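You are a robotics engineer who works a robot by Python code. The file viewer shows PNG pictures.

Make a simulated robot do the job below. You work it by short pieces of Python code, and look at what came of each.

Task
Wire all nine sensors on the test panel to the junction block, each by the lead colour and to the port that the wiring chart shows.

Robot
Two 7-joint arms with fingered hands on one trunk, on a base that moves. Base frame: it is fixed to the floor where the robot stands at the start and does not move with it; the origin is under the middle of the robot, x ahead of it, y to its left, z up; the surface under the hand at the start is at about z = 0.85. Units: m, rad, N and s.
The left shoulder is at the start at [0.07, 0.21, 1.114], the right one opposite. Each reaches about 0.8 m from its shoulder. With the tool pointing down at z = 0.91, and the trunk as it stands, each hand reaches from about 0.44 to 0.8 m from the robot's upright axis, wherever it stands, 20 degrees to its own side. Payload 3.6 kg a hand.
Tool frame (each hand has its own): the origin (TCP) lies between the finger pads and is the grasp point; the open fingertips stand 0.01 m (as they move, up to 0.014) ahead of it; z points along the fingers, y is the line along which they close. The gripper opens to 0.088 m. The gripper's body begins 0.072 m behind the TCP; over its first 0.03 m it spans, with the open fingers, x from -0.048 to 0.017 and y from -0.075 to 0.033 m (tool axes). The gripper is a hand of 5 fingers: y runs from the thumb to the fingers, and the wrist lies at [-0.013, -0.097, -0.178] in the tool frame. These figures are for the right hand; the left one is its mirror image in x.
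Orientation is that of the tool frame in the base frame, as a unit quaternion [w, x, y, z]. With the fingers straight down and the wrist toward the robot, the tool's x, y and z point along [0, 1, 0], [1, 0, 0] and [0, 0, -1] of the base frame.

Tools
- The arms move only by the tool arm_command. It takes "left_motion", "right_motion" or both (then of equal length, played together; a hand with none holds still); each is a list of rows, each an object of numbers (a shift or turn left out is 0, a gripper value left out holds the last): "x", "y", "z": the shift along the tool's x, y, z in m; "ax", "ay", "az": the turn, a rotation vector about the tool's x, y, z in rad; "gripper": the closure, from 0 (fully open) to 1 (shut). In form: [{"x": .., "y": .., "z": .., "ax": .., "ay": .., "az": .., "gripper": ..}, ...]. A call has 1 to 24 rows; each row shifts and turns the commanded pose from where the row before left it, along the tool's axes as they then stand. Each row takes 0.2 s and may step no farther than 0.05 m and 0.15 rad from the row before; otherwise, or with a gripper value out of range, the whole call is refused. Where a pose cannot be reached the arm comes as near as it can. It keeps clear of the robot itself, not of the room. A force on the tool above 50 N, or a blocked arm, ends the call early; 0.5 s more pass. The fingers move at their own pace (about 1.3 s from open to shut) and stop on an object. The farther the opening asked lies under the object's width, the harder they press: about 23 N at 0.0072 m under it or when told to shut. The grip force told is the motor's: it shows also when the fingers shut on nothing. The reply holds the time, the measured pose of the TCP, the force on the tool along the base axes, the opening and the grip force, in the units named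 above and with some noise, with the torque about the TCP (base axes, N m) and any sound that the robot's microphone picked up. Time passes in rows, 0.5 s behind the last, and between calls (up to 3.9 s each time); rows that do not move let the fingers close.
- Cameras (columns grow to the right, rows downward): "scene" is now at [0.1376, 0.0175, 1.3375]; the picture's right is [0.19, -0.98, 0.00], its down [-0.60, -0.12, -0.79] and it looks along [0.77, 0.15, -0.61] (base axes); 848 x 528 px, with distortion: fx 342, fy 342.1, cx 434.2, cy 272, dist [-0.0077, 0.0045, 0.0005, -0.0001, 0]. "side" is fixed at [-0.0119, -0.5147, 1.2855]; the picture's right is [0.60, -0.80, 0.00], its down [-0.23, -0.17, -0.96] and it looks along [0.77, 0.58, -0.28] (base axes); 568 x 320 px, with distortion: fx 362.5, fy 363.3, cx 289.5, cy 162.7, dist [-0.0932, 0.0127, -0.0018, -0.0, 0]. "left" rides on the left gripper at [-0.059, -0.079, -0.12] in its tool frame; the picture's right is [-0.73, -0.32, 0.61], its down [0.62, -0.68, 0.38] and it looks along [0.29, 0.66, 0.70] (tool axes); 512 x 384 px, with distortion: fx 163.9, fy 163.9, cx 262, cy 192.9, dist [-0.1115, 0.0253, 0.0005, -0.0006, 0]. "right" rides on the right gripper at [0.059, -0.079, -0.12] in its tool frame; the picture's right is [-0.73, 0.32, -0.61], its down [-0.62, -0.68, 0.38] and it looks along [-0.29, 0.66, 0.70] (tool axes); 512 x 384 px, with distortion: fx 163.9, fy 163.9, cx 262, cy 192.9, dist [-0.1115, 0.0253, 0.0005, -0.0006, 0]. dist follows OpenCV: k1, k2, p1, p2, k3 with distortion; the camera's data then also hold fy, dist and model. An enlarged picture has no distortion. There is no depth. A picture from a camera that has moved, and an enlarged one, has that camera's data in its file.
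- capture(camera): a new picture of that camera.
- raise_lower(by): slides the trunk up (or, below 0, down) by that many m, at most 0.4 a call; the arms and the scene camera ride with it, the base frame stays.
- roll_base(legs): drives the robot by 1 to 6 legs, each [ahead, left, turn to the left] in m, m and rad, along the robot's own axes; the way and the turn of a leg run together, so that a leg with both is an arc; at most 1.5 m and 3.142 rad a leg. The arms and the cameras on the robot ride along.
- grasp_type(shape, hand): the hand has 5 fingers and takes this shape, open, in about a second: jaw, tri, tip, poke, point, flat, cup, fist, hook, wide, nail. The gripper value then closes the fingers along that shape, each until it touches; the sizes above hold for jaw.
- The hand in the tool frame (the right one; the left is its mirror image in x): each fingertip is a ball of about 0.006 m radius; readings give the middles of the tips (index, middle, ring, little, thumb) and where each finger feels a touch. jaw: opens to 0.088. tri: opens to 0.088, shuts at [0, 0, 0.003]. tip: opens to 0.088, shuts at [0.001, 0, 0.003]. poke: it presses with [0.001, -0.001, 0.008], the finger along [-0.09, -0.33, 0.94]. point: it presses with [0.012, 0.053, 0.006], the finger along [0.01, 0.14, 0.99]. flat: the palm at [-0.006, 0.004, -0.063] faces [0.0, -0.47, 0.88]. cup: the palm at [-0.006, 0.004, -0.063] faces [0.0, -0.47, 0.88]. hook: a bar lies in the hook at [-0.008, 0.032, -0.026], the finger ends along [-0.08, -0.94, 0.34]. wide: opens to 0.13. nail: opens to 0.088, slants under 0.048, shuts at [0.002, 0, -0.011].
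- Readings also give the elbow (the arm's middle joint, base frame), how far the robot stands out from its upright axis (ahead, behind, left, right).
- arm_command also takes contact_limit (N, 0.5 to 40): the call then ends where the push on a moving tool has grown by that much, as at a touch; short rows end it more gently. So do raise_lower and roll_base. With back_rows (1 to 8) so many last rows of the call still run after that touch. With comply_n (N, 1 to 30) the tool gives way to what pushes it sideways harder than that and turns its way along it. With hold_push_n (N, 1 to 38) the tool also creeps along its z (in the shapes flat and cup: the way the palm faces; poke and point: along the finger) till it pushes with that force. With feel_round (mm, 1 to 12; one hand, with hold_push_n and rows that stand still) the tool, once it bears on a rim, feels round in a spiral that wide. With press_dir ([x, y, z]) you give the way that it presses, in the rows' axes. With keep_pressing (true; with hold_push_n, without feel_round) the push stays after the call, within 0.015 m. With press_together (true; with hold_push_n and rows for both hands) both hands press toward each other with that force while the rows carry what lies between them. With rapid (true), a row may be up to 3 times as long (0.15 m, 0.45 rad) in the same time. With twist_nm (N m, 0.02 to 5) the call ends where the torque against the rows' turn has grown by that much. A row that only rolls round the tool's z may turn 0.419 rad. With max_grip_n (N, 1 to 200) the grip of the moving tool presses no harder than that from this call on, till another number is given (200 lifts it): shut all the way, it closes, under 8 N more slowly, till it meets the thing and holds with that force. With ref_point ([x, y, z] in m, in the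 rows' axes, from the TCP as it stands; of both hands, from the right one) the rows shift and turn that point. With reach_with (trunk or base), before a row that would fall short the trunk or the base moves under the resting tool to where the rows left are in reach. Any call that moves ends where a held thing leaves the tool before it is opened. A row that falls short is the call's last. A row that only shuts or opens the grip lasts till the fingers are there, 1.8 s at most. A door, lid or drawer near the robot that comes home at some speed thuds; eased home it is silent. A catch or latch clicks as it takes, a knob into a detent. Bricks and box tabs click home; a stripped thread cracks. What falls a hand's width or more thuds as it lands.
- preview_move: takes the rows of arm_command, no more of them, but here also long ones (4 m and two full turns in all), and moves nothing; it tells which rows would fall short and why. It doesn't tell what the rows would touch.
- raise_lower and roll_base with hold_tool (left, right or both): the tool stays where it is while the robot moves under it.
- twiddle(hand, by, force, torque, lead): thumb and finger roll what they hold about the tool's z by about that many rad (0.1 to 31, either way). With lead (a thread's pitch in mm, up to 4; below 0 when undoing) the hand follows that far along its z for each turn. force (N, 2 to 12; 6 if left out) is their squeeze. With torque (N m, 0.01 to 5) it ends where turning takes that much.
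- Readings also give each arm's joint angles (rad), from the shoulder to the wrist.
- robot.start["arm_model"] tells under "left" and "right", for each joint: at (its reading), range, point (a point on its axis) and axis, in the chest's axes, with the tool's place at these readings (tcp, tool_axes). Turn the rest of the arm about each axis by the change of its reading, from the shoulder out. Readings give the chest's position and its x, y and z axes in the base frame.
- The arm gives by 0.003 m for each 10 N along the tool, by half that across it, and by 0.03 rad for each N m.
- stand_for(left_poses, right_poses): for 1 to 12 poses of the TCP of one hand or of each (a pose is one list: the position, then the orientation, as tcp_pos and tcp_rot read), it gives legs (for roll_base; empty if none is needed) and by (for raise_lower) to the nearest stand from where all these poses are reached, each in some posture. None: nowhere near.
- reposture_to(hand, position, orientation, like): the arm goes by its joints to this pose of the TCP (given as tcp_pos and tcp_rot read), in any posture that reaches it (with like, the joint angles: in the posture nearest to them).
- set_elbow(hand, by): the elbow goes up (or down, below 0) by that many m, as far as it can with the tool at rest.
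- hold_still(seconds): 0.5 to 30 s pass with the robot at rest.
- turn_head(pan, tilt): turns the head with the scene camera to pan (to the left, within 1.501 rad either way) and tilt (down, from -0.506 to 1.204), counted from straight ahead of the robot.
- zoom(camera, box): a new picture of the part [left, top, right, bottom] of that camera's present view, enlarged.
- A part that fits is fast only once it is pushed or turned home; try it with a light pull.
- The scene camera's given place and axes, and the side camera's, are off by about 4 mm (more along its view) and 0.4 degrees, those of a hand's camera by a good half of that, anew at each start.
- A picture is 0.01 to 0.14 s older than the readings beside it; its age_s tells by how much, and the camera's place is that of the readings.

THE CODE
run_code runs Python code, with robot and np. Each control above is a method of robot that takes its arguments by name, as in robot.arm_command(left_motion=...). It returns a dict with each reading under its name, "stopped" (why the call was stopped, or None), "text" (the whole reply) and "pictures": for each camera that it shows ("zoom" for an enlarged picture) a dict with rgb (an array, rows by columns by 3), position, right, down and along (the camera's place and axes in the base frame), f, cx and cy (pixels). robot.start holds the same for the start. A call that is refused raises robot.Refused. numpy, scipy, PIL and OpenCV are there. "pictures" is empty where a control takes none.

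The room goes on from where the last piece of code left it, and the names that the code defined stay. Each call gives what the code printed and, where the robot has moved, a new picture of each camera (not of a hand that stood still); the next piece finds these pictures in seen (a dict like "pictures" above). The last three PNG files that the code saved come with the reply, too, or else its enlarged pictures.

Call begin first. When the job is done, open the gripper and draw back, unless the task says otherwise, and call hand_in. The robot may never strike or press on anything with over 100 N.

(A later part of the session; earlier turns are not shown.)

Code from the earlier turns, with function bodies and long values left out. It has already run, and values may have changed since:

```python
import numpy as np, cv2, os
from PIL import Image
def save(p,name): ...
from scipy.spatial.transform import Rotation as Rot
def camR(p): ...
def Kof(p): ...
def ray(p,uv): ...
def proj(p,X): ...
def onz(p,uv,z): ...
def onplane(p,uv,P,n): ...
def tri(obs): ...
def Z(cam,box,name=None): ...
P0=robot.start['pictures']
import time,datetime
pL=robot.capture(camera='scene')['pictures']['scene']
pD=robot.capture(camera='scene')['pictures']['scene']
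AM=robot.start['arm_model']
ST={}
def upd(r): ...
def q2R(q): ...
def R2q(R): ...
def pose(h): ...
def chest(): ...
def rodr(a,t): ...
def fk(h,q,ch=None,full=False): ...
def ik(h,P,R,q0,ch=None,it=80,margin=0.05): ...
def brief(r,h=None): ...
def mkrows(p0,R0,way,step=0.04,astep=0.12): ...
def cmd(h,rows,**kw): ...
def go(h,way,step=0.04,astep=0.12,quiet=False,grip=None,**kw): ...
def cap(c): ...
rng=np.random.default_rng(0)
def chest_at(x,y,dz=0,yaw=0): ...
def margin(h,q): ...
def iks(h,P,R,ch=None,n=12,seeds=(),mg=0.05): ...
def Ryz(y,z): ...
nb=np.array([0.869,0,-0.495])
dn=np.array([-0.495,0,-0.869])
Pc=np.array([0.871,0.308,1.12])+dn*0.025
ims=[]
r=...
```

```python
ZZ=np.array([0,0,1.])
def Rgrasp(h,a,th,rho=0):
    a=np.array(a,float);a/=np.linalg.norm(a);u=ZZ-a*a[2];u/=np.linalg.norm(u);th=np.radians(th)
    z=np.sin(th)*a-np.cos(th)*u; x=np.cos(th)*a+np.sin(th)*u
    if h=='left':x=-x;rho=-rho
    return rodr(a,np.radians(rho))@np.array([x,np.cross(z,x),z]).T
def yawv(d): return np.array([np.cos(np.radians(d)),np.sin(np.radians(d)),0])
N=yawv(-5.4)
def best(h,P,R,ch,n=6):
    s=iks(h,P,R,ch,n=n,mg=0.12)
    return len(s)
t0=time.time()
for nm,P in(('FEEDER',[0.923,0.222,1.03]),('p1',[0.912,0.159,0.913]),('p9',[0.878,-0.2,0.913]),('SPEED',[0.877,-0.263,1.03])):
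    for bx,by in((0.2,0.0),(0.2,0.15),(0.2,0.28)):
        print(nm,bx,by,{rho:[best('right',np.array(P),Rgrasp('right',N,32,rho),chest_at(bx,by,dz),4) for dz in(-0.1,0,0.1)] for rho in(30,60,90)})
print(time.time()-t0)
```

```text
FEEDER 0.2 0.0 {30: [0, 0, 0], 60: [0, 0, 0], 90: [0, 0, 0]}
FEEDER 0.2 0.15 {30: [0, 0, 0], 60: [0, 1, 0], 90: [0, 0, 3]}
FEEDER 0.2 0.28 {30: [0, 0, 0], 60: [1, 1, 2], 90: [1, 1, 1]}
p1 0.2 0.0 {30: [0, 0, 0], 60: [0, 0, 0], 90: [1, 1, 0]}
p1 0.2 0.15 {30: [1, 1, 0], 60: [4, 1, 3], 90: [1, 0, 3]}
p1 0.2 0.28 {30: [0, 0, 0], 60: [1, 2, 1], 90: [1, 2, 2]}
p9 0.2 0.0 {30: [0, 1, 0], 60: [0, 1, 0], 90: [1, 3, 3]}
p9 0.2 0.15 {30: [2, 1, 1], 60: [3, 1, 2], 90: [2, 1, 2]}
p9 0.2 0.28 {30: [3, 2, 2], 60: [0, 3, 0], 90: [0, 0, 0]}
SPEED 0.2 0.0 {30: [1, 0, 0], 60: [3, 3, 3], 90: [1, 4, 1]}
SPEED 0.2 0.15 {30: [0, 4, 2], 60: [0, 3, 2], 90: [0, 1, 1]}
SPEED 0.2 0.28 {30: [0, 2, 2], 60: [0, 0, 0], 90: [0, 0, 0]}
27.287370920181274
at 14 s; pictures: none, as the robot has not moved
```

```python
ZC={}
for h in('left','right'):
    P,R,pts,axs=fk(h,np.zeros(7),(np.zeros(3),np.eye(3)),True)
    print(h,P,'\n',R.T,'\n',np.hstack([pts,axs]))
    ZC[h]=dict(P=P,R=R,pts=pts,axs=axs)
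```

```text
left [ 0.0399  0.1972 -0.7979] 
 [[-0.0001  1.      0.0005]
 [ 0.7995  0.0003 -0.6007]
 [-0.6007  0.0003 -0.7995]] 
 [[ 0.0684  0.1416  0.0003  0.     -1.     -0.0007]
 [ 0.0684  0.2095  0.0004  1.      0.      0.0014]
 [ 0.0686  0.2096 -0.0916 -0.0014 -0.0007  1.    ]
 [ 0.098   0.2097 -0.3063  0.     -1.     -0.0007]
 [ 0.069   0.2097 -0.3996 -0.0014 -0.0006  1.    ]
 [ 0.0693  0.2098 -0.5976  0.     -1.     -0.0005]
 [ 0.0693  0.2098 -0.6526 -0.0014 -0.0004  1.    ]]
right [ 0.04   -0.1978 -0.7983] 
 [[ 0.0002  1.      0.0008]
 [ 0.7995  0.0003 -0.6007]
 [-0.6007  0.0007 -0.7995]] 
 [[ 0.0684 -0.1431  0.0001  0.     -1.     -0.0007]
 [ 0.0684 -0.2111  0.     -1.     -0.     -0.0013]
 [ 0.0685 -0.211  -0.0921  0.0013  0.0007 -1.    ]
 [ 0.098  -0.2109 -0.3067 -0.     -1.     -0.0007]
 [ 0.069  -0.2107 -0.3999  0.0014  0.0007 -1.    ]
 [ 0.0693 -0.2106 -0.598  -0.0001 -1.     -0.0008]
 [ 0.0695 -0.2105 -0.653   0.0014  0.0007 -1.    ]]
at 14 s; pictures: none, as the robot has not moved
```

```python
import warnings; warnings.filterwarnings('ignore')
def wrap(q,lo,hi):
    mid=(lo+hi)/2; return (q-mid+np.pi)%(2*np.pi)-np.pi+mid
PSI=np.radians(np.arange(-180,180,5.))
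def aik(h,P,R,ch=None,psi=PSI):
    """all solutions: returns q (n,7), margin (n), elbow (n,3), psi"""
    c,Rc=ch if ch is not None else chest()
    z=ZC[h]; sg=1 if h=='left' else -1
    S=z['pts'][1];E0=z['pts'][3];W0=z['pts'][5]
    Pl=Rc.T@(np.array(P)-c);Rl=Rc.T@R@z['R'].T
    W=Pl-Rl@(z['P']-W0); d=np.linalg.norm(W-S)
    u=E0-S;v=W0-E0;lu,lv=np.linalg.norm(u),np.linalg.norm(v)
    cs=(d*d-lu*lu-lv*lv)/(2*lu*lv)
    if abs(cs)>1: return np.zeros((0,7)),np.zeros(0),np.zeros((0,3)),np.zeros(0)
    q4=np.arccos(cs)+np.arccos(u@v/lu/lv)
    R4=rodr([0,-1,0],q4); w=u+R4@v; w/=np.linalg.norm(w); e=u-w*(u@w);e/=np.linalg.norm(e)
    A=np.array([w,e,np.cross(w,e)]).T
    t=(W-S)/d; r0=-ZZ+t*t[2]; r0/=np.linalg.norm(r0); r1=np.cross(t,r0)*sg
    ee=np.cos(psi)[:,None]*r0+np.sin(psi)[:,None]*r1
    B=np.stack([np.tile(t,(len(psi),1)),ee,np.cross(t,ee)],axis=2)
    R123=B@A.T
    a=Rot.from_matrix(R123).as_euler('YXZ')
    Rw=np.transpose(R123@R4,(0,2,1))@Rl
    b=Rot.from_matrix(Rw).as_euler('ZYZ')
    el=(R123@u+S)@Rc.T+c
    Q=[];EL=[];PS=[]
    for aa in(a,np.c_[a[:,0]+np.pi,np.pi-a[:,1],a[:,2]+np.pi]):
        for bb in(b,np.c_[b[:,0]+np.pi,-b[:,1],b[:,2]+np.pi]):
            Q.append(np.c_[-aa[:,0],sg*aa[:,1],sg*aa[:,2],np.full(len(psi),q4),sg*bb[:,0],-bb[:,1],sg*bb[:,2]]);EL.append(el);PS.append(psi)
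    Q=np.vstack(Q);EL=np.vstack(EL);PS=np.concatenate(PS)
    lo,hi=np.array(AM[h]['range']).T; Q=wrap(Q,lo,hi)
    M=np.minimum(Q-lo,hi-Q); M[:,3]=np.minimum(hi[3]-Q[:,3],(Q[:,3]-0.25)); m=M.min(1)
    ok=m>-0.01
    return Q[ok],m[ok],EL[ok],PS[ok]
for h in('left','right'):
    Q,m,EL,PS=aik(h,*pose(h)); i=np.argmin(np.abs(Q-ST[h+'_joint angles']).sum(1)); print(Q[i],ST[h+'_joint angles'],EL[i],np.degrees(PS[i]))
def bm(h,P,R,ch=None,zmin=0.97,ret=False):
    Q,m,EL,PS=aik(h,P,R,ch)
    ok=(EL[:,2]>zmin)&(PS>np.radians(-10))&(PS<np.radians(150))
    if not ok.any(): return (None if ret else -1)
    i=np.argmax(np.where(ok,m,-9))
    return (Q[i],m[i],EL[i],np.degrees(PS[i])) if ret else round(float(m[i]),2)
for nm,P in(('FEEDER',[0.923,0.222,1.03]),('p1',[0.912,0.159,0.913]),('p5',[0.895,-0.02,0.913]),('LAMP',[0.9,-0.02,1.03]),('p9',[0.878,-0.2,0.913]),('SPEED',[0.877,-0.263,1.03])):
    for bx,by in((0.2,0.05),(0.2,0.2),(0.27,0.05),(0.27,0.2)):
        print(nm,bx,by,{rho:[bm('right',np.array(P),Rgrasp('right',N,32,rho),chest_at(bx,by,dz)) for dz in(0,0.1,0.2)] for rho in(0,30,60,90)})
```

```text
[ 0.2022  2.2926  0.4526  1.7491  2.1942 -1.3765  0.4397] [0.176, 2.258, 0.511, 1.751, 2.159, -1.412, 0.468] [0.0534 0.4321 1.3273] 105.00000000000001
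[ 2.9478  0.5235 -2.0874  1.7289  2.1758 -1.4042  0.9864] [2.937, 0.534, -2.068, 1.738, 2.162, -1.414, 1.0] [ 0.1383 -0.3412  1.3842] 135.0
FEEDER 0.2 0.05 {0: [-1, -1, -1], 30: [-1, -1, -1], 60: [-1, -1, -1], 90: [0.23, 0.13, -1]}
FEEDER 0.2 0.2 {0: [-1, -1, -1], 30: [-1, -1, -1], 60: [0.46, 0.5, 0.44], 90: [0.73, 0.71, 0.51]}
FEEDER 0.27 0.05 {0: [-1, -1, -1], 30: [-1, -1, -1], 60: [0.2, 0.22, 0.16], 90: [0.49, 0.47, 0.39]}
FEEDER 0.27 0.2 {0: [-1, -1, -1], 30: [0.21, 0.27, 0.3], 60: [0.52, 0.56, 0.64], 90: [0.81, 0.9, 0.84]}
p1 0.2 0.05 {0: [-1, -1, -1], 30: [-1, -1, -1], 60: [0.23, -1, -1], 90: [0.49, 0.25, -1]}
p1 0.2 0.2 {0: [-1, -1, -1], 30: [0.3, 0.33, -1], 60: [0.61, 0.66, 0.23], 90: [0.87, 0.64, -1]}
p1 0.27 0.05 {0: [-1, -1, -1], 30: [0.07, 0.02, -1], 60: [0.45, 0.43, 0.29], 90: [0.68, 0.61, 0.43]}
p1 0.27 0.2 {0: [-1, 0.02, -1], 30: [0.3, 0.34, 0.41], 60: [0.59, 0.64, 0.76], 90: [0.92, 0.99, 0.78]}
p5 0.2 0.05 {0: [0.0, -1, -1], 30: [0.32, 0.38, 0.26], 60: [0.6, 0.68, 0.53], 90: [0.89, 0.79, 0.27]}
p5 0.2 0.2 {0: [0.11, 0.17, 0.13], 30: [0.36, 0.44, 0.56], 60: [0.6, 0.71, 0.53], 90: [0.75, 0.63, -1]}
p5 0.27 0.05 {0: [-0.01, 0.04, 0.08], 30: [0.31, 0.32, 0.4], 60: [0.56, 0.63, 0.71], 90: [0.87, 1.01, 0.9]}
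p5 0.27 0.2 {0: [0.08, 0.11, 0.16], 30: [0.32, 0.38, 0.46], 60: [0.59, 0.71, 0.87], 90: [0.84, 0.92, 0.75]}
LAMP 0.2 0.05 {0: [-1, -1, -1], 30: [0.22, 0.31, 0.36], 60: [0.49, 0.6, 0.68], 90: [0.78, 0.89, 0.8]}
LAMP 0.2 0.2 {0: [0.07, 0.12, 0.17], 30: [0.25, 0.34, 0.42], 60: [0.46, 0.57, 0.71], 90: [0.62, 0.72, 0.64]}
LAMP 0.27 0.05 {0: [-1, -1, 0.06], 30: [0.23, 0.3, 0.34], 60: [0.52, 0.57, 0.64], 90: [0.81, 0.88, 0.99]}
LAMP 0.27 0.2 {0: [0.05, 0.08, 0.1], 30: [0.25, 0.32, 0.37], 60: [0.45, 0.58, 0.69], 90: [0.69, 0.81, 0.9]}
p9 0.2 0.05 {0: [0.11, 0.16, 0.26], 30: [0.36, 0.46, 0.56], 60: [0.61, 0.72, 0.64], 90: [0.72, 0.69, -1]}
p9 0.2 0.2 {0: [0.22, 0.31, 0.44], 30: [0.41, 0.55, 0.47], 60: [0.52, 0.5, -1], 90: [0.17, -1, -1]}
p9 0.27 0.05 {0: [0.05, 0.1, 0.16], 30: [0.29, 0.4, 0.47], 60: [0.57, 0.72, 0.87], 90: [0.81, 0.91, 0.79]}
p9 0.27 0.2 {0: [0.12, 0.21, 0.31], 30: [0.35, 0.52, 0.66], 60: [0.52, 0.71, 0.73], 90: [0.49, 0.49, -1]}
SPEED 0.2 0.05 {0: [0.1, 0.13, 0.21], 30: [0.28, 0.36, 0.47], 60: [0.42, 0.56, 0.7], 90: [0.49, 0.59, 0.53]}
SPEED 0.2 0.2 {0: [0.18, 0.26, 0.37], 30: [0.3, 0.42, 0.57], 60: [0.19, 0.31, -1], 90: [-1, -1, -1]}
SPEED 0.27 0.05 {0: [0.04, 0.06, 0.12], 30: [0.23, 0.29, 0.39], 60: [0.39, 0.55, 0.69], 90: [0.55, 0.69, 0.77]}
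SPEED 0.27 0.2 {0: [0.2, 0.2, 0.26], 30: [0.37, 0.37, 0.53], 60: [0.39, 0.47, 0.63], 90: [0.17, 0.25, 0.01]}
at 14 s; pictures: none, as the robot has not moved
```

```python
ch=chest_at(0.2,0.05,0.1)
yaws=list(range(-180,180,30)); print('yaw',yaws)
for th in(32,0):
  for P in([0.6,0.07,0.868],[0.6,-0.26,0.868],[0.8,-0.2,0.868],[0.6,0.25,0.868]):
    print(th,P,[bm('right',np.array(P),Rgrasp('right',yawv(y),th),ch,0.95) for y in yaws])
ch=chest_at(0.2,0.05,0.2)
for th in(32,0):
  for P in([0.6,0.07,0.868],[0.6,-0.26,0.868],[0.8,-0.2,0.868],[0.6,0.25,0.868]):
    print(th,P,[bm('right',np.array(P),Rgrasp('right',yawv(y),th),ch,0.95) for y in yaws])
def Raxis(hax,up):
    # orientation with the hand axis along hax and the thumb side toward up
    hax=np.array(hax,float);hax/=np.linalg.norm(hax);u=np.array(up,float);u-=hax*(u@hax);u/=np.linalg.norm(u)
    return Ryz(0.603*hax-0.798*u,0.798*hax+0.603*u)
Rl=Raxis([-0.35,-0.7,-0.6],[0.3,0,1]); Pl=np.array([0.42,0.25,1.05])
print(bm('left',Pl,Rl,ret=True))
```

```text
yaw [-180, -150, -120, -90, -60, -30, 0, 30, 60, 90, 120, 150]
32 [0.6, 0.07, 0.868] [0.51, 0.14, -1, -1, -1, -1, -1, 0.03, 0.06, 0.36, 0.52, 0.8]
32 [0.6, -0.26, 0.868] [0.1, -1, -1, -1, -1, -1, -1, 0.17, 0.28, 0.51, 0.67, 0.38]
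32 [0.8, -0.2, 0.868] [-1, -1, -1, -1, -1, 0.01, 0.13, 0.28, 0.79, 1.01, 0.57, -1]
32 [0.6, 0.25, 0.868] [0.21, -1, -1, -1, -1, -1, -1, -1, -0.0, 0.32, 0.55, 0.48]
0 [0.6, 0.07, 0.868] [0.66, 0.59, 0.37, 0.17, 0.05, 0.02, 0.03, 0.07, 0.15, 0.2, 0.38, 0.49]
0 [0.6, -0.26, 0.868] [0.53, 0.26, 0.11, 0.03, -0.0, -0.0, 0.0, 0.02, 0.16, 0.26, 0.39, 0.58]
0 [0.8, -0.2, 0.868] [0.25, -1, -1, -1, -1, -1, 0.07, 0.2, 0.39, 0.67, 0.84, 0.68]
0 [0.6, 0.25, 0.868] [0.39, 0.27, 0.01, -1, -1, -1, -1, -1, -1, 0.03, 0.24, 0.4]
32 [0.6, 0.07, 0.868] [0.48, 0.01, -1, -1, -1, -1, -1, -1, 0.39, 0.58, 0.8, 0.83]
32 [0.6, -0.26, 0.868] [0.1, -1, -1, 0.01, 0.01, -1, 0.26, 0.48, 0.57, 0.79, 0.83, 0.42]
32 [0.8, -0.2, 0.868] [-1, -1, -1, -1, -1, 0.09, 0.22, 0.48, 0.92, 0.79, -1, -1]
32 [0.6, 0.25, 0.868] [-1, -1, -1, -1, -1, -1, -1, -1, 0.16, 0.42, 0.48, 0.37]
0 [0.6, 0.07, 0.868] [0.79, 0.61, 0.38, 0.15, 0.02, 0.0, 0.02, 0.07, 0.11, 0.17, 0.43, 0.74]
0 [0.6, -0.26, 0.868] [0.64, 0.38, 0.22, 0.12, 0.09, 0.09, 0.08, 0.09, 0.27, 0.52, 0.64, 0.82]
0 [0.8, -0.2, 0.868] [-1, -1, -1, -1, -1, -1, 0.16, 0.3, 0.49, 0.79, 0.88, 0.51]
0 [0.6, 0.25, 0.868] [0.32, 0.14, -1, -1, -1, -1, -1, -1, -1, 0.06, 0.28, 0.36]
None
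at 14 s; pictures: none, as the robot has not moved
```

```python
CAMP={'left':np.array([-0.059,-0.079,-0.12]),'right':np.array([0.059,-0.079,-0.12])}
CAMA={'left':np.array([0.29,0.66,0.70]),'right':np.array([-0.29,0.66,0.70])}
res=[]
for i in range(1500):
    P=np.array([rng.uniform(0.35,0.5),rng.uniform(0.25,0.45),rng.uniform(1.02,1.2)]);R=Rot.random(random_state=i).as_matrix()
    c=P+R@CAMP['left'];d=np.array([0.1,0,0.85])-c;d/=np.linalg.norm(d);dt=R.T@d
    if dt@CAMA['left']<0.75 or dt[0]>0.1: continue
    b=bm('left',P,R,ret=True)
    if b is not None: res.append((b[1],P,R,b,dt))
res.sort(key=lambda x:-x[0])
for x in res[:4]: print(x[1],x[2]@np.array([0,.603,.798]),x[3],x[4])
```

```text
at 14 s; pictures: none, as the robot has not moved
```

```python
for z in(0.6,0.85,1.0):
    print(z,'left',[tuple(np.round(onz(P0['left'],uv,z)[:2],2)) for uv in[(511,250),(511,320),(511,383),(440,383),(380,383)]])
    print(z,'right',[tuple(np.round(onz(P0['right'],uv,z)[:2],2)) for uv in[(0,250),(0,320),(0,383),(70,383),(140,383)]])
print([onz(pD,(430,326),z) for z in(1.17,1.2)], pD['position'])
print('chart')
for a in(0,20,40):
    R=Ryz(nb,np.cos(np.radians(a))*np.array([0,1,0])+np.sin(np.radians(a))*dn)
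    for y in(0.125,0.23):
        print(a,y,[bm('right',np.array([0.815,y,1.01]),R,chest_at(0.18,by,0.1)) for by in(0,0.1,0.2)])
print(bm('right',np.array([0.55,-0.12,1.15]),Ryz(nb,np.array([0,1,0])+0.36*dn),chest_at(0,0,0.1),ret=True))
print(bm('left',np.array([0.5,0.2,1.25]),Rgrasp('left',yawv(-70),20),chest_at(0,0,0.1),ret=True))
```

```text
0.6 left [(np.float64(0.24), np.float64(-0.04)), (np.float64(0.13), np.float64(0.1)), (np.float64(0.05), np.float64(0.22)), (np.float64(0.06), np.float64(0.35)), (np.float64(0.07), np.float64(0.5))]
0.6 right [(np.float64(0.25), np.float64(0.28)), (np.float64(0.14), np.float64(0.13)), (np.float64(0.06), np.float64(0.02)), (np.float64(0.06), np.float64(-0.1)), (np.float64(0.08), np.float64(-0.27))]
0.85 left [(np.float64(0.27), np.float64(0.05)), (np.float64(0.19), np.float64(0.15)), (np.float64(0.13), np.float64(0.23)), (np.float64(0.14), np.float64(0.32)), (np.float64(0.15), np.float64(0.43))]
0.85 right [(np.float64(0.27), np.float64(0.18)), (np.float64(0.19), np.float64(0.08)), (np.float64(0.14), np.float64(0.0)), (np.float64(0.14), np.float64(-0.08)), (np.float64(0.15), np.float64(-0.2))]
1.0 left [(np.float64(0.28), np.float64(0.11)), (np.float64(0.22), np.float64(0.18)), (np.float64(0.18), np.float64(0.24)), (np.float64(0.18), np.float64(0.3)), (np.float64(0.19), np.float64(0.38))]
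1.0 right [(np.float64(0.28), np.float64(0.12)), (np.float64(0.23), np.float64(0.05)), (np.float64(0.19), np.float64(-0.01)), (np.float64(0.19), np.float64(-0.07)), (np.float64(0.2), np.float64(-0.16))]
[array([0.136 , 0.0023, 1.17  ]), array([0.1295, 0.0019, 1.2   ])] [0.1082 0.0008 1.2978]
chart
0 0.125 [0.67, 0.92, 0.86]
0 0.23 [0.33, 0.66, 0.91]
20 0.125 [0.61, 0.87, 0.74]
20 0.23 [0.24, 0.6, 0.86]
40 0.125 [0.46, 0.7, 0.62]
40 0.23 [-1, 0.44, 0.7]
(array([ 1.7765,  1.0262, -1.7589,  1.7422, -0.9053,  0.6475, -1.9915]), np.float64(0.7662177015660299), array([ 0.2494, -0.4584,  1.2459]), np.float64(95.0))
(array([-0.4647,  2.2201,  0.8884,  1.994 ,  1.6733, -1.1014,  1.4496]), np.float64(0.3123173037926774), array([0.1763, 0.4399, 1.3883]), np.float64(110.0))
at 14 s; pictures: none, as the robot has not moved
```

```python
def repost(h,P,R,q=None,quiet=False):
    if q is None: q=bm(h,P,R,ret=True)[0]
    r=upd(robot.reposture_to(hand=h,position=[float(v) for v in P],orientation=R2q(R),like=[float(v) for v in q]))
    if not quiet: brief(r,h)
    return r
def base(): return np.array(ST['robot x, y, heading'],float)
def roll_to(x,y,yaw=0.,**kw):
    b=base(); d=rodr([0,0,1],-b[2])@np.array([x-b[0],y-b[1],0])
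    r=upd(robot.roll_base(legs=[[float(d[0]),float(d[1]),float(yaw-b[2])]],**kw)); print('base',base(),'chest',ST['chest position'],r['stopped']); return r
def trunk_to(z,**kw):
    r=upd(robot.raise_lower(by=float(z-ST['chest position'][2]),**kw)); print('chest',ST['chest position'],r['stopped']); return r
trunk_to(1.214)
upd(robot.grasp_type(shape='jaw',hand='right'))
Rch=Ryz(nb,np.array([0,1,0])+0.2*dn)
repost('right',np.array([0.58,-0.08,1.15]),Rch)
r=roll_to(0.18,0.10); brief(r)
```

```text
chest [0.0013, 0.0013, 1.2144] None
t=19.8 stopped=None
 right pos [ 0.5803 -0.0809  1.1496] F [-0.6, 0.1, 0.1] T [0.02, 0.0, 0.0] w 0.0862 g 0.1 q [ 1.52  0.93 -1.48  1.71  2.03 -0.57  1.36] elb [ 0.28 -0.44  1.2 ]
base [ 0.1813  0.1026 -0.001 ] chest [0.182, 0.1018, 1.2095] None
t=22.4 stopped=None
 left pos [0.5732 0.4183 1.381 ] F [-0.4, 0.0, 0.4] T [0.0, -0.01, 0.01] w 0.0877 g 0.1 q [ 0.18  2.26  0.52  1.74  2.16 -1.42  0.46] elb [0.24 0.54 1.42]
 right pos [0.76   0.0225 1.1493] F [-0.2, 0.8, 0.0] T [0.0, -0.02, 0.0] w 0.0862 g 0.0 q [ 1.52  0.93 -1.48  1.7   2.03 -0.57  1.36] elb [ 0.46 -0.34  1.2 ]
at 22 s; pictures: scene, right, left, side
```

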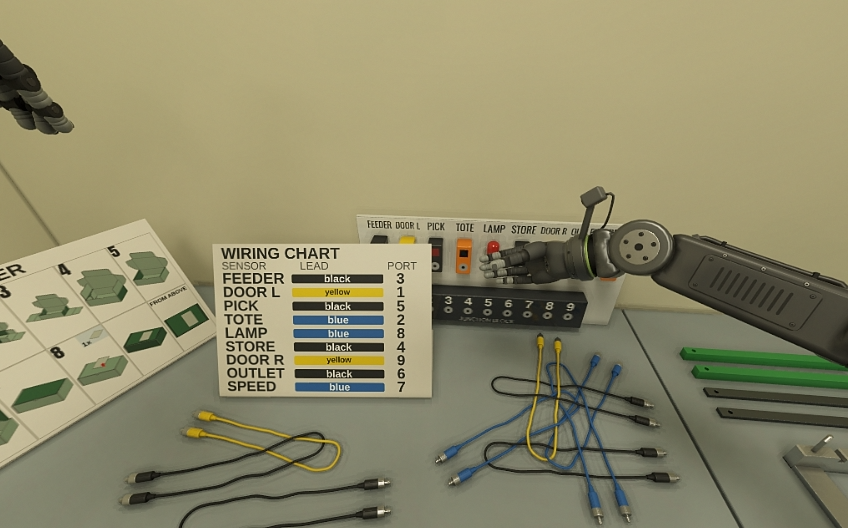

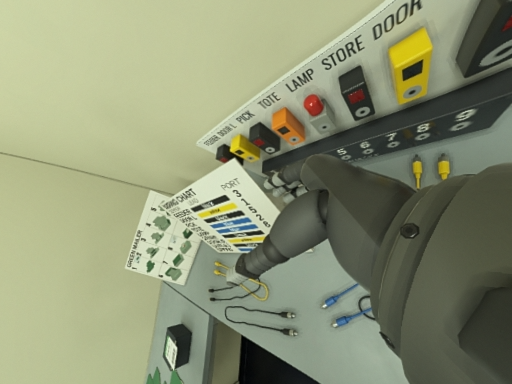

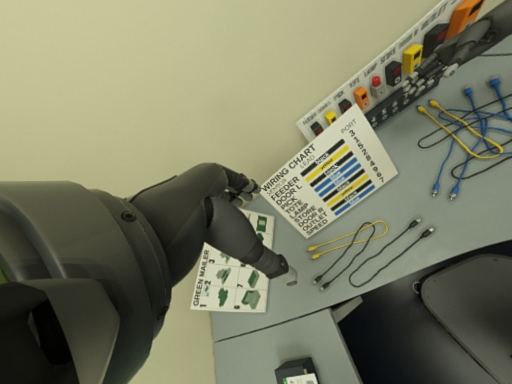

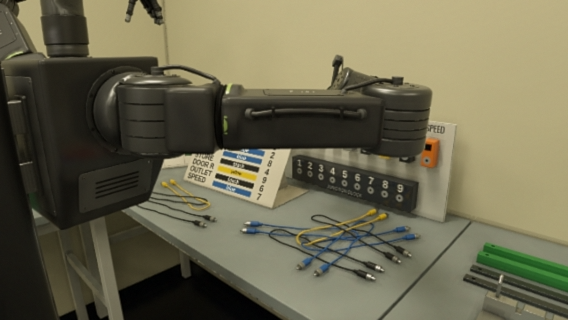

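```python
s1=seen['scene']
for k,a,b in[('TR',(431,247),(459,139)),('BR',(432,397),(446,275)),('TL',(213,244),(282,128)),('BL',(219,396),(278,255))]:
    print(k,tri([(s1,a),(P0['scene'],b)]),onz(s1,a,0.86))
print('TR',tri([(s1,(431,247)),(P0['side'],(302,113)),(seen['right'],(234,159)),(seen['left'],(355,104))]))
print('BR',tri([(s1,(432,397)),(P0['side'],(273,207)),(seen['left'],(398,173))]))
print('mailer',onz(s1,(213,338),0.86),onz(s1,(0,467),0.86))
Pe=np.array([0.812,0.105,1.01])
r=go('right',[(Pe+np.array([0,-0.07,0.01]),Rch)],grip=0.35)
```

```text
TR (array([0.8736, 0.1066, 1.1164]), [0.0005499429431426434, 0.0005499429431426216]) [1.3109 0.1106 0.86  ]
BR (array([0.7338, 0.1055, 0.86  ]), [0.00028881569169524887, 0.0002888156916951809]) [0.7337 0.1058 0.86  ]
TL (array([0.8924, 0.5252, 1.1127]), [0.000489013977294614, 0.0004890139772945487]) [1.3338 0.8515 0.86  ]
BL (array([0.7417, 0.5267, 0.8535]), [0.0009962417616459964, 0.000996241761646072]) [0.7367 0.523  0.86  ]
TR (array([0.8884, 0.1141, 1.112 ]), [0.007925841615764463, 0.006309579812363792, 0.0017178706159774804, 0.006275657654703791])
BR (array([0.7385, 0.1123, 0.8578]), [0.006974624629029513, 0.003880208758913673, 0.006238057906081393])
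mailer [0.8934 0.6178 0.86  ] [0.6054 0.8103 0.86  ]
t=23.7 stopped=None
 right pos [0.8127 0.0338 1.0217] F [-0.2, 0.0, 0.4] T [-0.01, 0.02, 0.0] w 0.0568 g 0.1 q [ 1.21  0.72 -1.38  1.35  2.16 -0.54  0.94] elb [ 0.49 -0.29  1.13]
 EX: right joints allow a turn about the tool's z of: [1.222, -1.396]
at 24 s; pictures: scene, right, side
```

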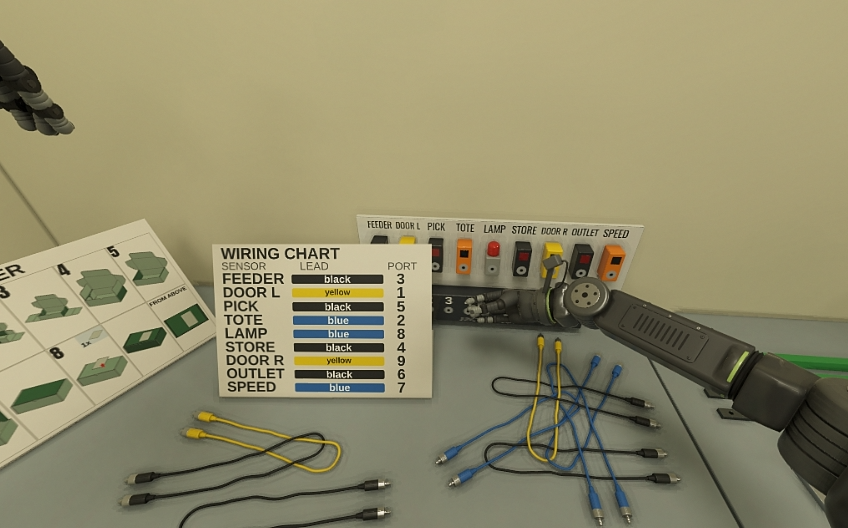

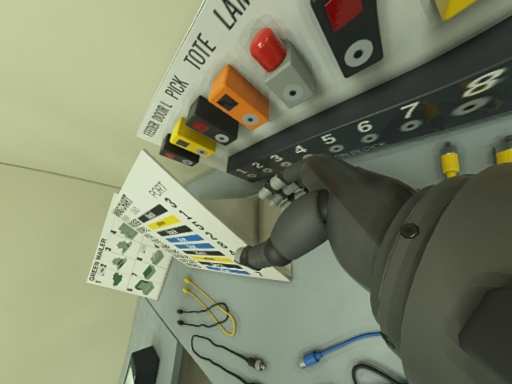

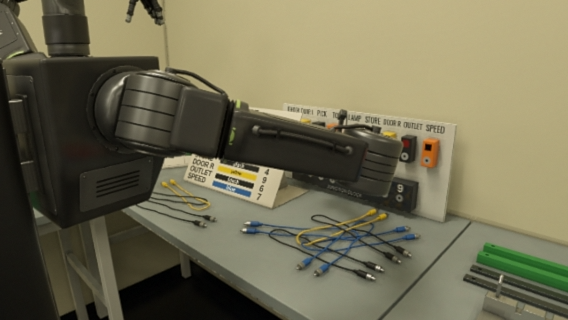

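```python
TR=tri([(seen['scene'],(431,247)),(seen['right'],(142,150))]);BR=tri([(seen['scene'],(432,397)),(seen['right'],(292,282))]);print(TR,BR)
TR,BR=TR[0],BR[0]
f=(1.005-BR[2])/(TR[2]-BR[2]);Pe=BR+f*(TR-BR);print(Pe)
Pg=Pe+np.array([0,0.022,0])+nb*0.001
go('right',[(Pg-np.array([0,0.05,0]),Rch)],quiet=True)
go('right',[(Pg,Rch)],step=0.01,contact_limit=3)
r=cmd('right',[{'gripper':1.0},{},{},{}],max_grip_n=10);brief(r,'right');print(ST['right_fingertips'])
```

```text
(array([0.883 , 0.107 , 1.1137]), [0.0019415166742368932, 0.0019415166742367776]) (array([0.7364, 0.1062, 0.8576]), [0.00021969345947429143, 0.0002196934594744636])
[0.8208 0.1067 1.005 ]
t=27.2 stopped=None
 right pos [0.8224 0.1295 1.0056] F [0.2, -0.1, 0.4] T [0.03, 0.02, 0.01] w 0.0571 g 0.1 q [ 1.26  0.49 -1.49  1.26  2.02 -0.4   1.12] elb [ 0.52 -0.23  1.13]
 EX: right joints allow a turn about the tool's z of: [1.047, -1.396]
t=30.4 stopped=None
 right pos [0.8219 0.129  1.0053] F [-0.2, 0.1, 0.3] T [0.02, -0.12, 0.05] w 0.0000 g 9.8 q [ 1.25  0.49 -1.49  1.26  2.02 -0.4   1.12] elb [ 0.52 -0.23  1.12]
 EX: right joints allow a turn about the tool's z of: [1.047, -1.396]
[[0.0039, 0.0015, 0.0029], [-0.0086, 0.002, 0.0031], [-0.0243, 0.0025, 0.0007], [-0.0374, 0.0008, -0.0098], [0.0004, -0.0101, 0.003]]
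at 30 s; pictures: scene, right, side
```

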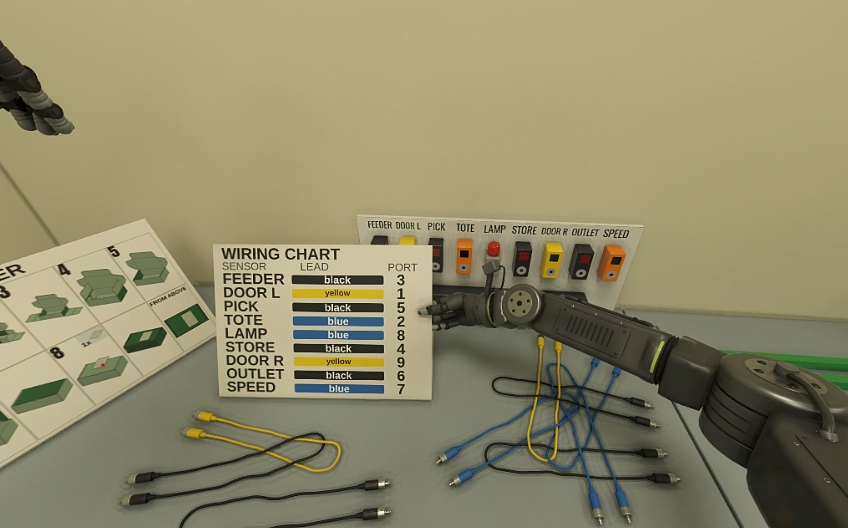

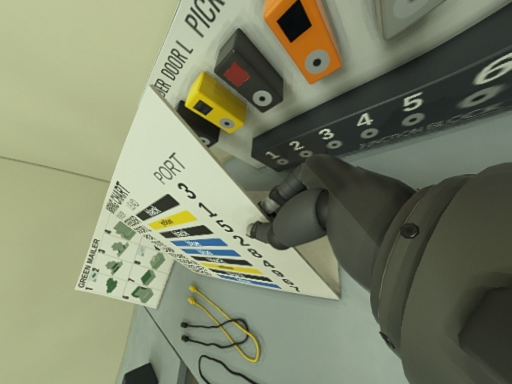

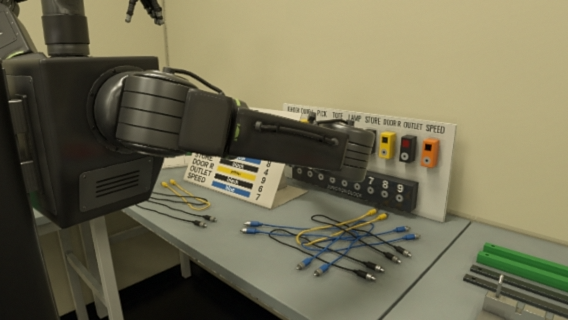

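```python
p,R=pose('right')
r=go('right',[(p+np.array([0,0.05,0]),R)],step=0.005,contact_limit=8,max_grip_n=20)
print(r['text'])
```

```text
t=32.9 stopped=None
 right pos [0.8234 0.1794 1.0044] F [-0.3, -1.0, 0.0] T [0.02, -0.16, 0.03] w 0.0000 g 19.5 q [ 1.31  0.38 -1.58  1.2   1.98 -0.32  1.23] elb [ 0.54 -0.19  1.13]
 EX: right joints allow a turn about the tool's z of: [1.047, -1.222]
time_s: 32.9
left_tcp_pos: [0.5719, 0.4209, 1.3813]
left_tcp_rot: [0.0, 0.708, 0.707, -0.001]
left_force: [0.1, -0.3, 0.4]
left_wrist_torque: [0.01, 0.01, 0.0]
left_width: 0.0877
left_gripper_force: 0.1
left_shape: jaw
left_fingertips: [[-0.0049, 0.0486, 0.0024], [0.0087, 0.0499, 0.0032], [0.023, 0.0497, -0.0003], [0.0367, 0.0485, -0.0161], [0.0005, -0.0499, 0.0014]]
left_joint angles: [0.176, 2.265, 0.517, 1.738, 2.166, -1.421, 0.463]
left_elbow: [0.2391, 0.5411, 1.4156]
right_tcp_pos: [0.8234, 0.1794, 1.0044]
right_tcp_rot: [-0.57, 0.644, 0.417, 0.294]
right_force: [-0.3, -1.0, 0.0]
right_wrist_torque: [0.02, -0.16, 0.03]
right_width: 0.0
right_gripper_force: 19.5
right_shape: jaw
right_fingertips: [[0.0039, 0.0015, 0.0029], [-0.0084, 0.0016, 0.0028], [-0.023, 0.0023, 0.0005], [-0.0357, 0.001, -0.0108], [-0.0007, -0.0081, 0.0021]]
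right_touch: [[0.0039, -0.0021, 0.0038], [-0.0075, -0.0015, 0.0036], [-0.0233, -0.001, 0.0007], [-0.0358, -0.0032, -0.0088], [-0.0001, -0.0047, 0.0022]]
right_joint angles: [1.312, 0.375, -1.585, 1.204, 1.981, -0.325, 1.227]
right_elbow: [0.5353, -0.1935, 1.1349]
right joints allow a turn about the tool's z of: [1.047, -1.222]
trunk travel left (down, up): [-0.746, 0.194]
robot x, y, heading: [0.1813, 0.1026, -0.001]
stands out: [0.685, 0.267, 0.516, 0.361]
chest position: [0.1835, 0.1042, 1.2096]
chest axes: [[1.0, -0.0014, -0.0024], [0.0014, 1.0, -0.0008], [0.0024, 0.0008, 1.0]]
head pan, tilt: [-0.002, 0.6]
at 33 s; pictures: scene, right, side
```

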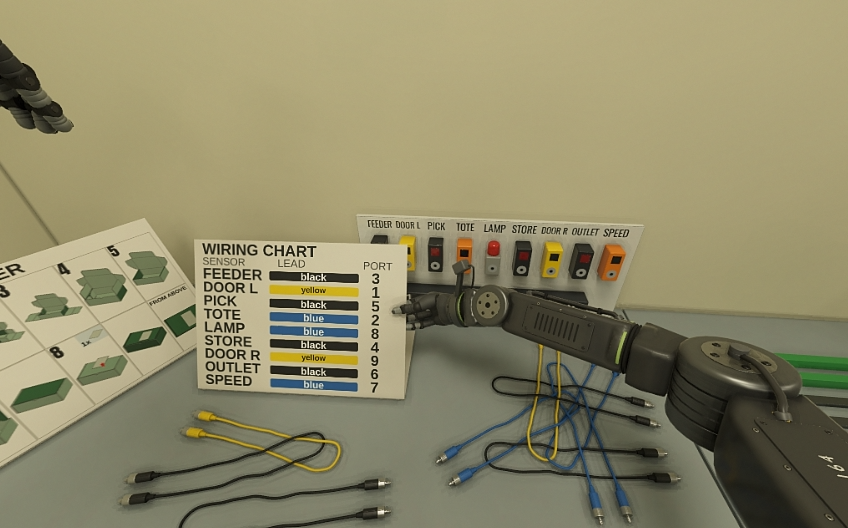

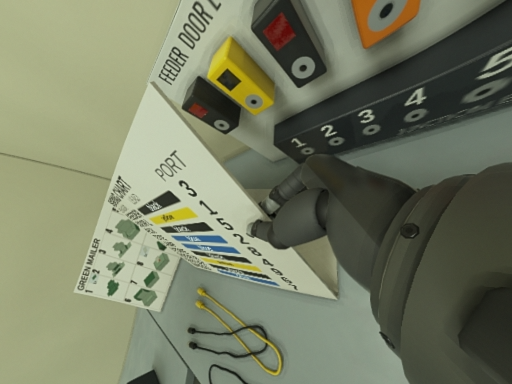

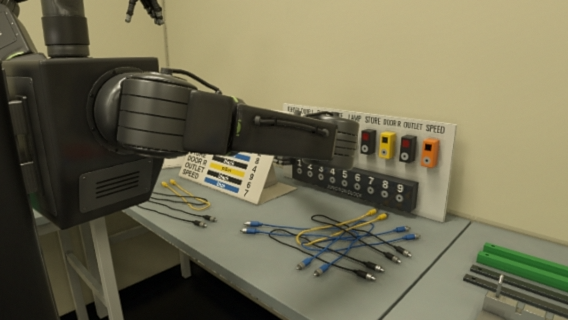

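```python
print('BL',onz(seen['scene'],(198,389),0.858),'BR',onz(seen['scene'],(404,399),0.858))
p,R=pose('right')
R2=rodr(ZZ,np.radians(-7))@Rch
r=go('right',[(np.array([0.765,0.185,1.006]),R2)],step=0.005,contact_limit=8)
s=cap('scene');save(s,'z1.png')
Z('left',[230,80,420,300],'z2.png')
```

```text
BL [0.754  0.5747 0.858 ] BR [0.7305 0.1608 0.858 ]
t=36.6 stopped=None
 right pos [0.765  0.1839 1.0053] F [0.5, -0.5, -0.3] T [-0.02, -0.16, 0.0] w 0.0000 g 20.3 q [ 1.86  0.24 -2.44  1.61  2.38  0.36  1.55] elb [ 0.55 -0.16  1.27]
 EX: right joints allow a turn about the tool's z of: [1.745, -1.92]
at 37 s; pictures: scene, right, side, z1.png, z2.png
```

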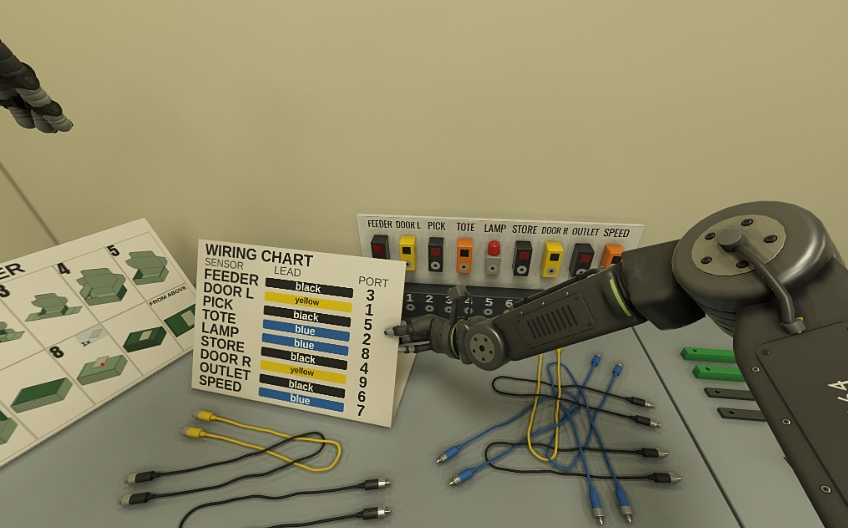

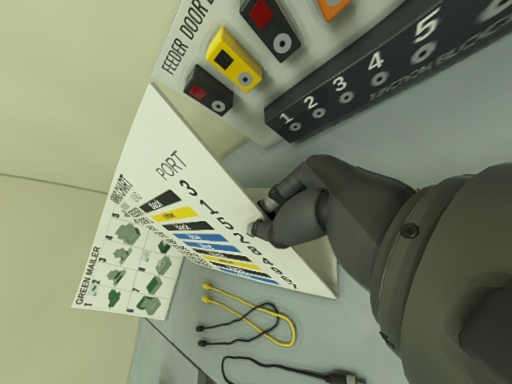

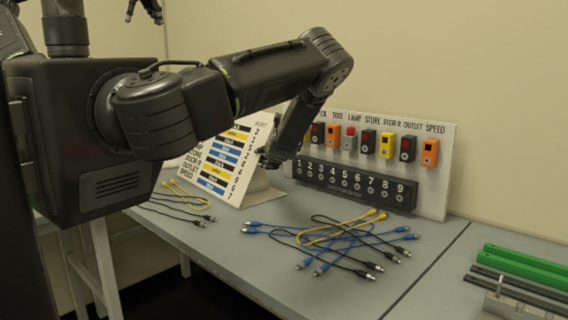

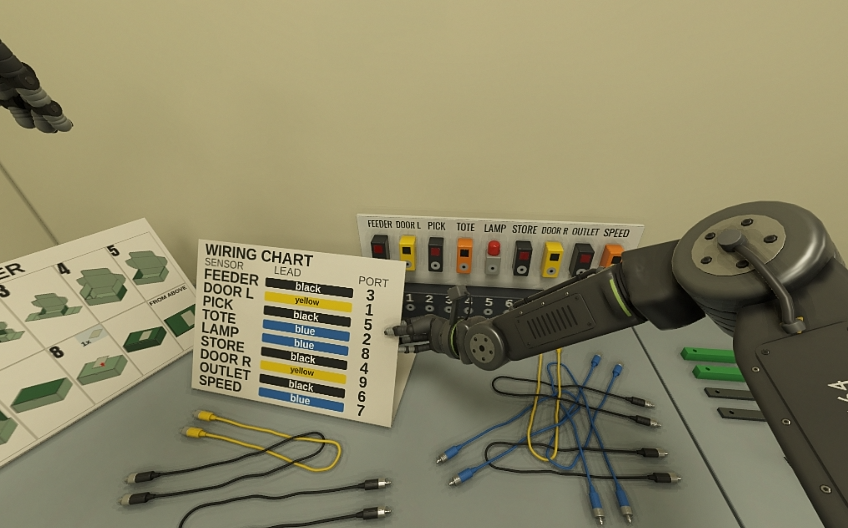

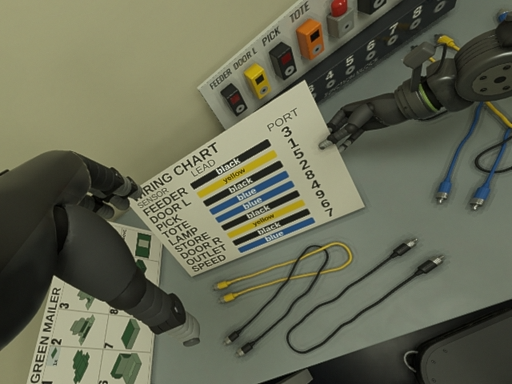

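```python
print('BL',onz(seen['scene'],(192,388),0.858),'BR',onz(seen['scene'],(391,427),0.858))
p,R=pose('right')
r=go('right',[(p+np.array([0.0,0.028,0]),rodr(ZZ,np.radians(1.5))@R)],step=0.005,contact_limit=4)
r=cmd('right',[{'gripper':0.55},{},{}])
p,R=pose('right')
r=go('right',[(p-R[:,2]*0.07,R),(np.array([0.74,0.02,1.06]),R)],step=0.02)
```

```text
BL [0.756  0.5879 0.858 ] BR [0.6724 0.1805 0.858 ]
t=38.4 stopped=None
 right pos [0.7637 0.2127 1.0071] F [0.1, -0.5, -0.1] T [-0.03, -0.14, -0.01] w 0.0000 g 19.8 q [ 1.8   0.21 -2.35  1.56  2.47  0.3   1.41] elb [ 0.55 -0.15  1.26]
 EX: right joints allow a turn about the tool's z of: [1.745, -1.92]
t=44.1 stopped=None
 right pos [0.7398 0.0198 1.0586] F [-0.1, 0.2, -0.4] T [-0.02, 0.02, 0.01] w 0.0365 g 0.2 q [ 1.71  0.95 -2.01  1.84  2.14 -0.13  1.3 ] elb [ 0.45 -0.34  1.22]
 EX: right joints allow a turn about the tool's z of: [1.571, -2.094]
at 44 s; pictures: scene, right, side
```

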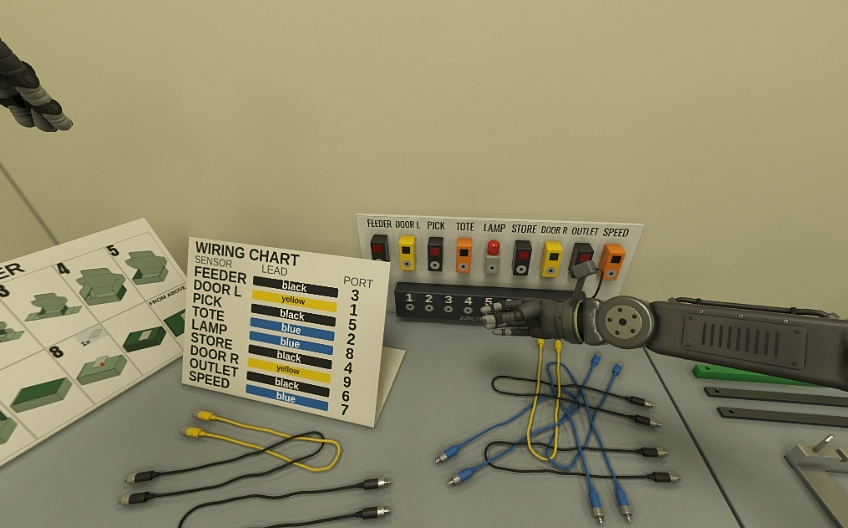

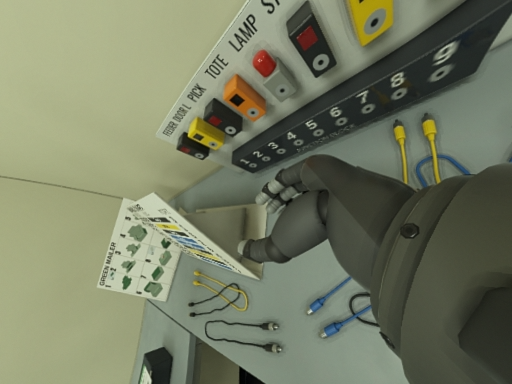

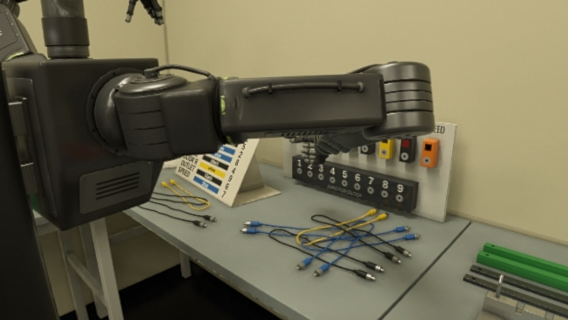

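```python
SENS=['FEEDER','DOORL','PICK','TOTE','LAMP','STORE','DOORR','OUTLET','SPEED']
LAT=np.cross(ZZ,N)  # to the left along the panel
SK={}
for i,k in enumerate(SENS): SK[k]=np.array([0.924,-0.0226,1.030])+LAT*(4-i)*0.061
for i in range(9): SK[str(i+1)]=np.array([0.919,-0.0228,0.913])+LAT*(4-i)*0.0453
SZ={'scene':(848,528),'side':(568,320),'left':(512,384),'right':(512,384)}
def zoom_at(cam,full,X,half):
    """zoom around the 3D point(s) X; half = margin in m"""
    X=np.atleast_2d(X); uv=proj(full,X); d=np.linalg.norm(X.mean(0)-full['position'])
    W,H=SZ[cam]; m=half/d*full['f']
    lo=uv.min(0)-m;hi=uv.max(0)+m;c=(lo+hi)/2
    w=max(hi[0]-lo[0],(hi[1]-lo[1])*W/H,W/6.);w=min(w,W);hh=w*H/W
    c=np.clip(c,[w/2,hh/2],[W-w/2,H-hh/2])
    return Z(cam,[c[0]-w/2,c[1]-hh/2,c[0]+w/2,c[1]+hh/2])
def rectify(p,C,ex,ey,hx,hy,res):
    """image of the plane C+ex*s+ey*t ; columns along ex, rows along ey"""
    s=np.arange(-hx,hx+res/2,res);t=np.arange(-hy,hy+res/2,res)
    X=C+s[None,:,None]*ex+t[:,None,None]*ey
    Xc=(X.reshape(-1,3)-np.array(p['position']))@camR(p).T
    x=Xc[:,0]/Xc[:,2];y=Xc[:,1]/Xc[:,2]
    d=p.get('dist',None)
    if d is not None:
        r2=x*x+y*y;k=1+d[0]*r2+d[1]*r2*r2
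        x,y=x*k+2*d[2]*x*y+d[3]*(r2+2*x*x),y*k+d[2]*(r2+2*y*y)+2*d[3]*x*y
    u=(p['f']*x+p['cx']).reshape(len(t),len(s)).astype(np.float32);v=(p.get('fy',p['f'])*y+p['cy']).reshape(len(t),len(s)).astype(np.float32)
    return cv2.remap(np.asarray(p['rgb']),u,v,cv2.INTER_CUBIC,borderValue=(255,0,255))
def tile(ims,n):
    h=max(i.shape[0] for i in ims);w=max(i.shape[1] for i in ims)
    rows=[]
    for j in range(0,len(ims),n):
        row=np.zeros((h,w*n,3),np.uint8)
        for i,im in enumerate(ims[j:j+n]): row[:im.shape[0],i*w:i*w+im.shape[1]]=im
        rows.append(row)
    return np.vstack(rows)
def show(im,name='z1.png'): Image.fromarray(im).save(name)
fr=cap('right'); fs=cap('scene'); ims=[]
t0=time.time()
for k in['FEEDER','PICK','LAMP','DOORR','1','5','9']:
    z=zoom_at('right',fr,SK[k],0.02); ims.append(rectify(z,SK[k],-LAT,-ZZ,0.02,0.02,0.0002))
print({k:v for k,v in z.items() if k!='rgb'},time.time()-t0)
for k in['FEEDER','PICK','LAMP','DOORR','1','2','3']:
    z=zoom_at('scene',fs,SK[k],0.02); ims.append(rectify(z,SK[k],-LAT,-ZZ,0.02,0.02,0.0002))
show(tile(ims,7))
```

```text
{'position': array([ 0.7013, -0.0836,  1.1681]), 'right': array([-0.0886, -0.7299, -0.6777]), 'down': array([-0.9033,  0.3458, -0.2542]), 'along': array([ 0.4199,  0.5896, -0.69  ]), 'f': 831.0, 'cx': -788.7, 'cy': 875.0, 'age_s': 0.108} 10.765232801437378
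at 44 s; pictures: z1.png
```

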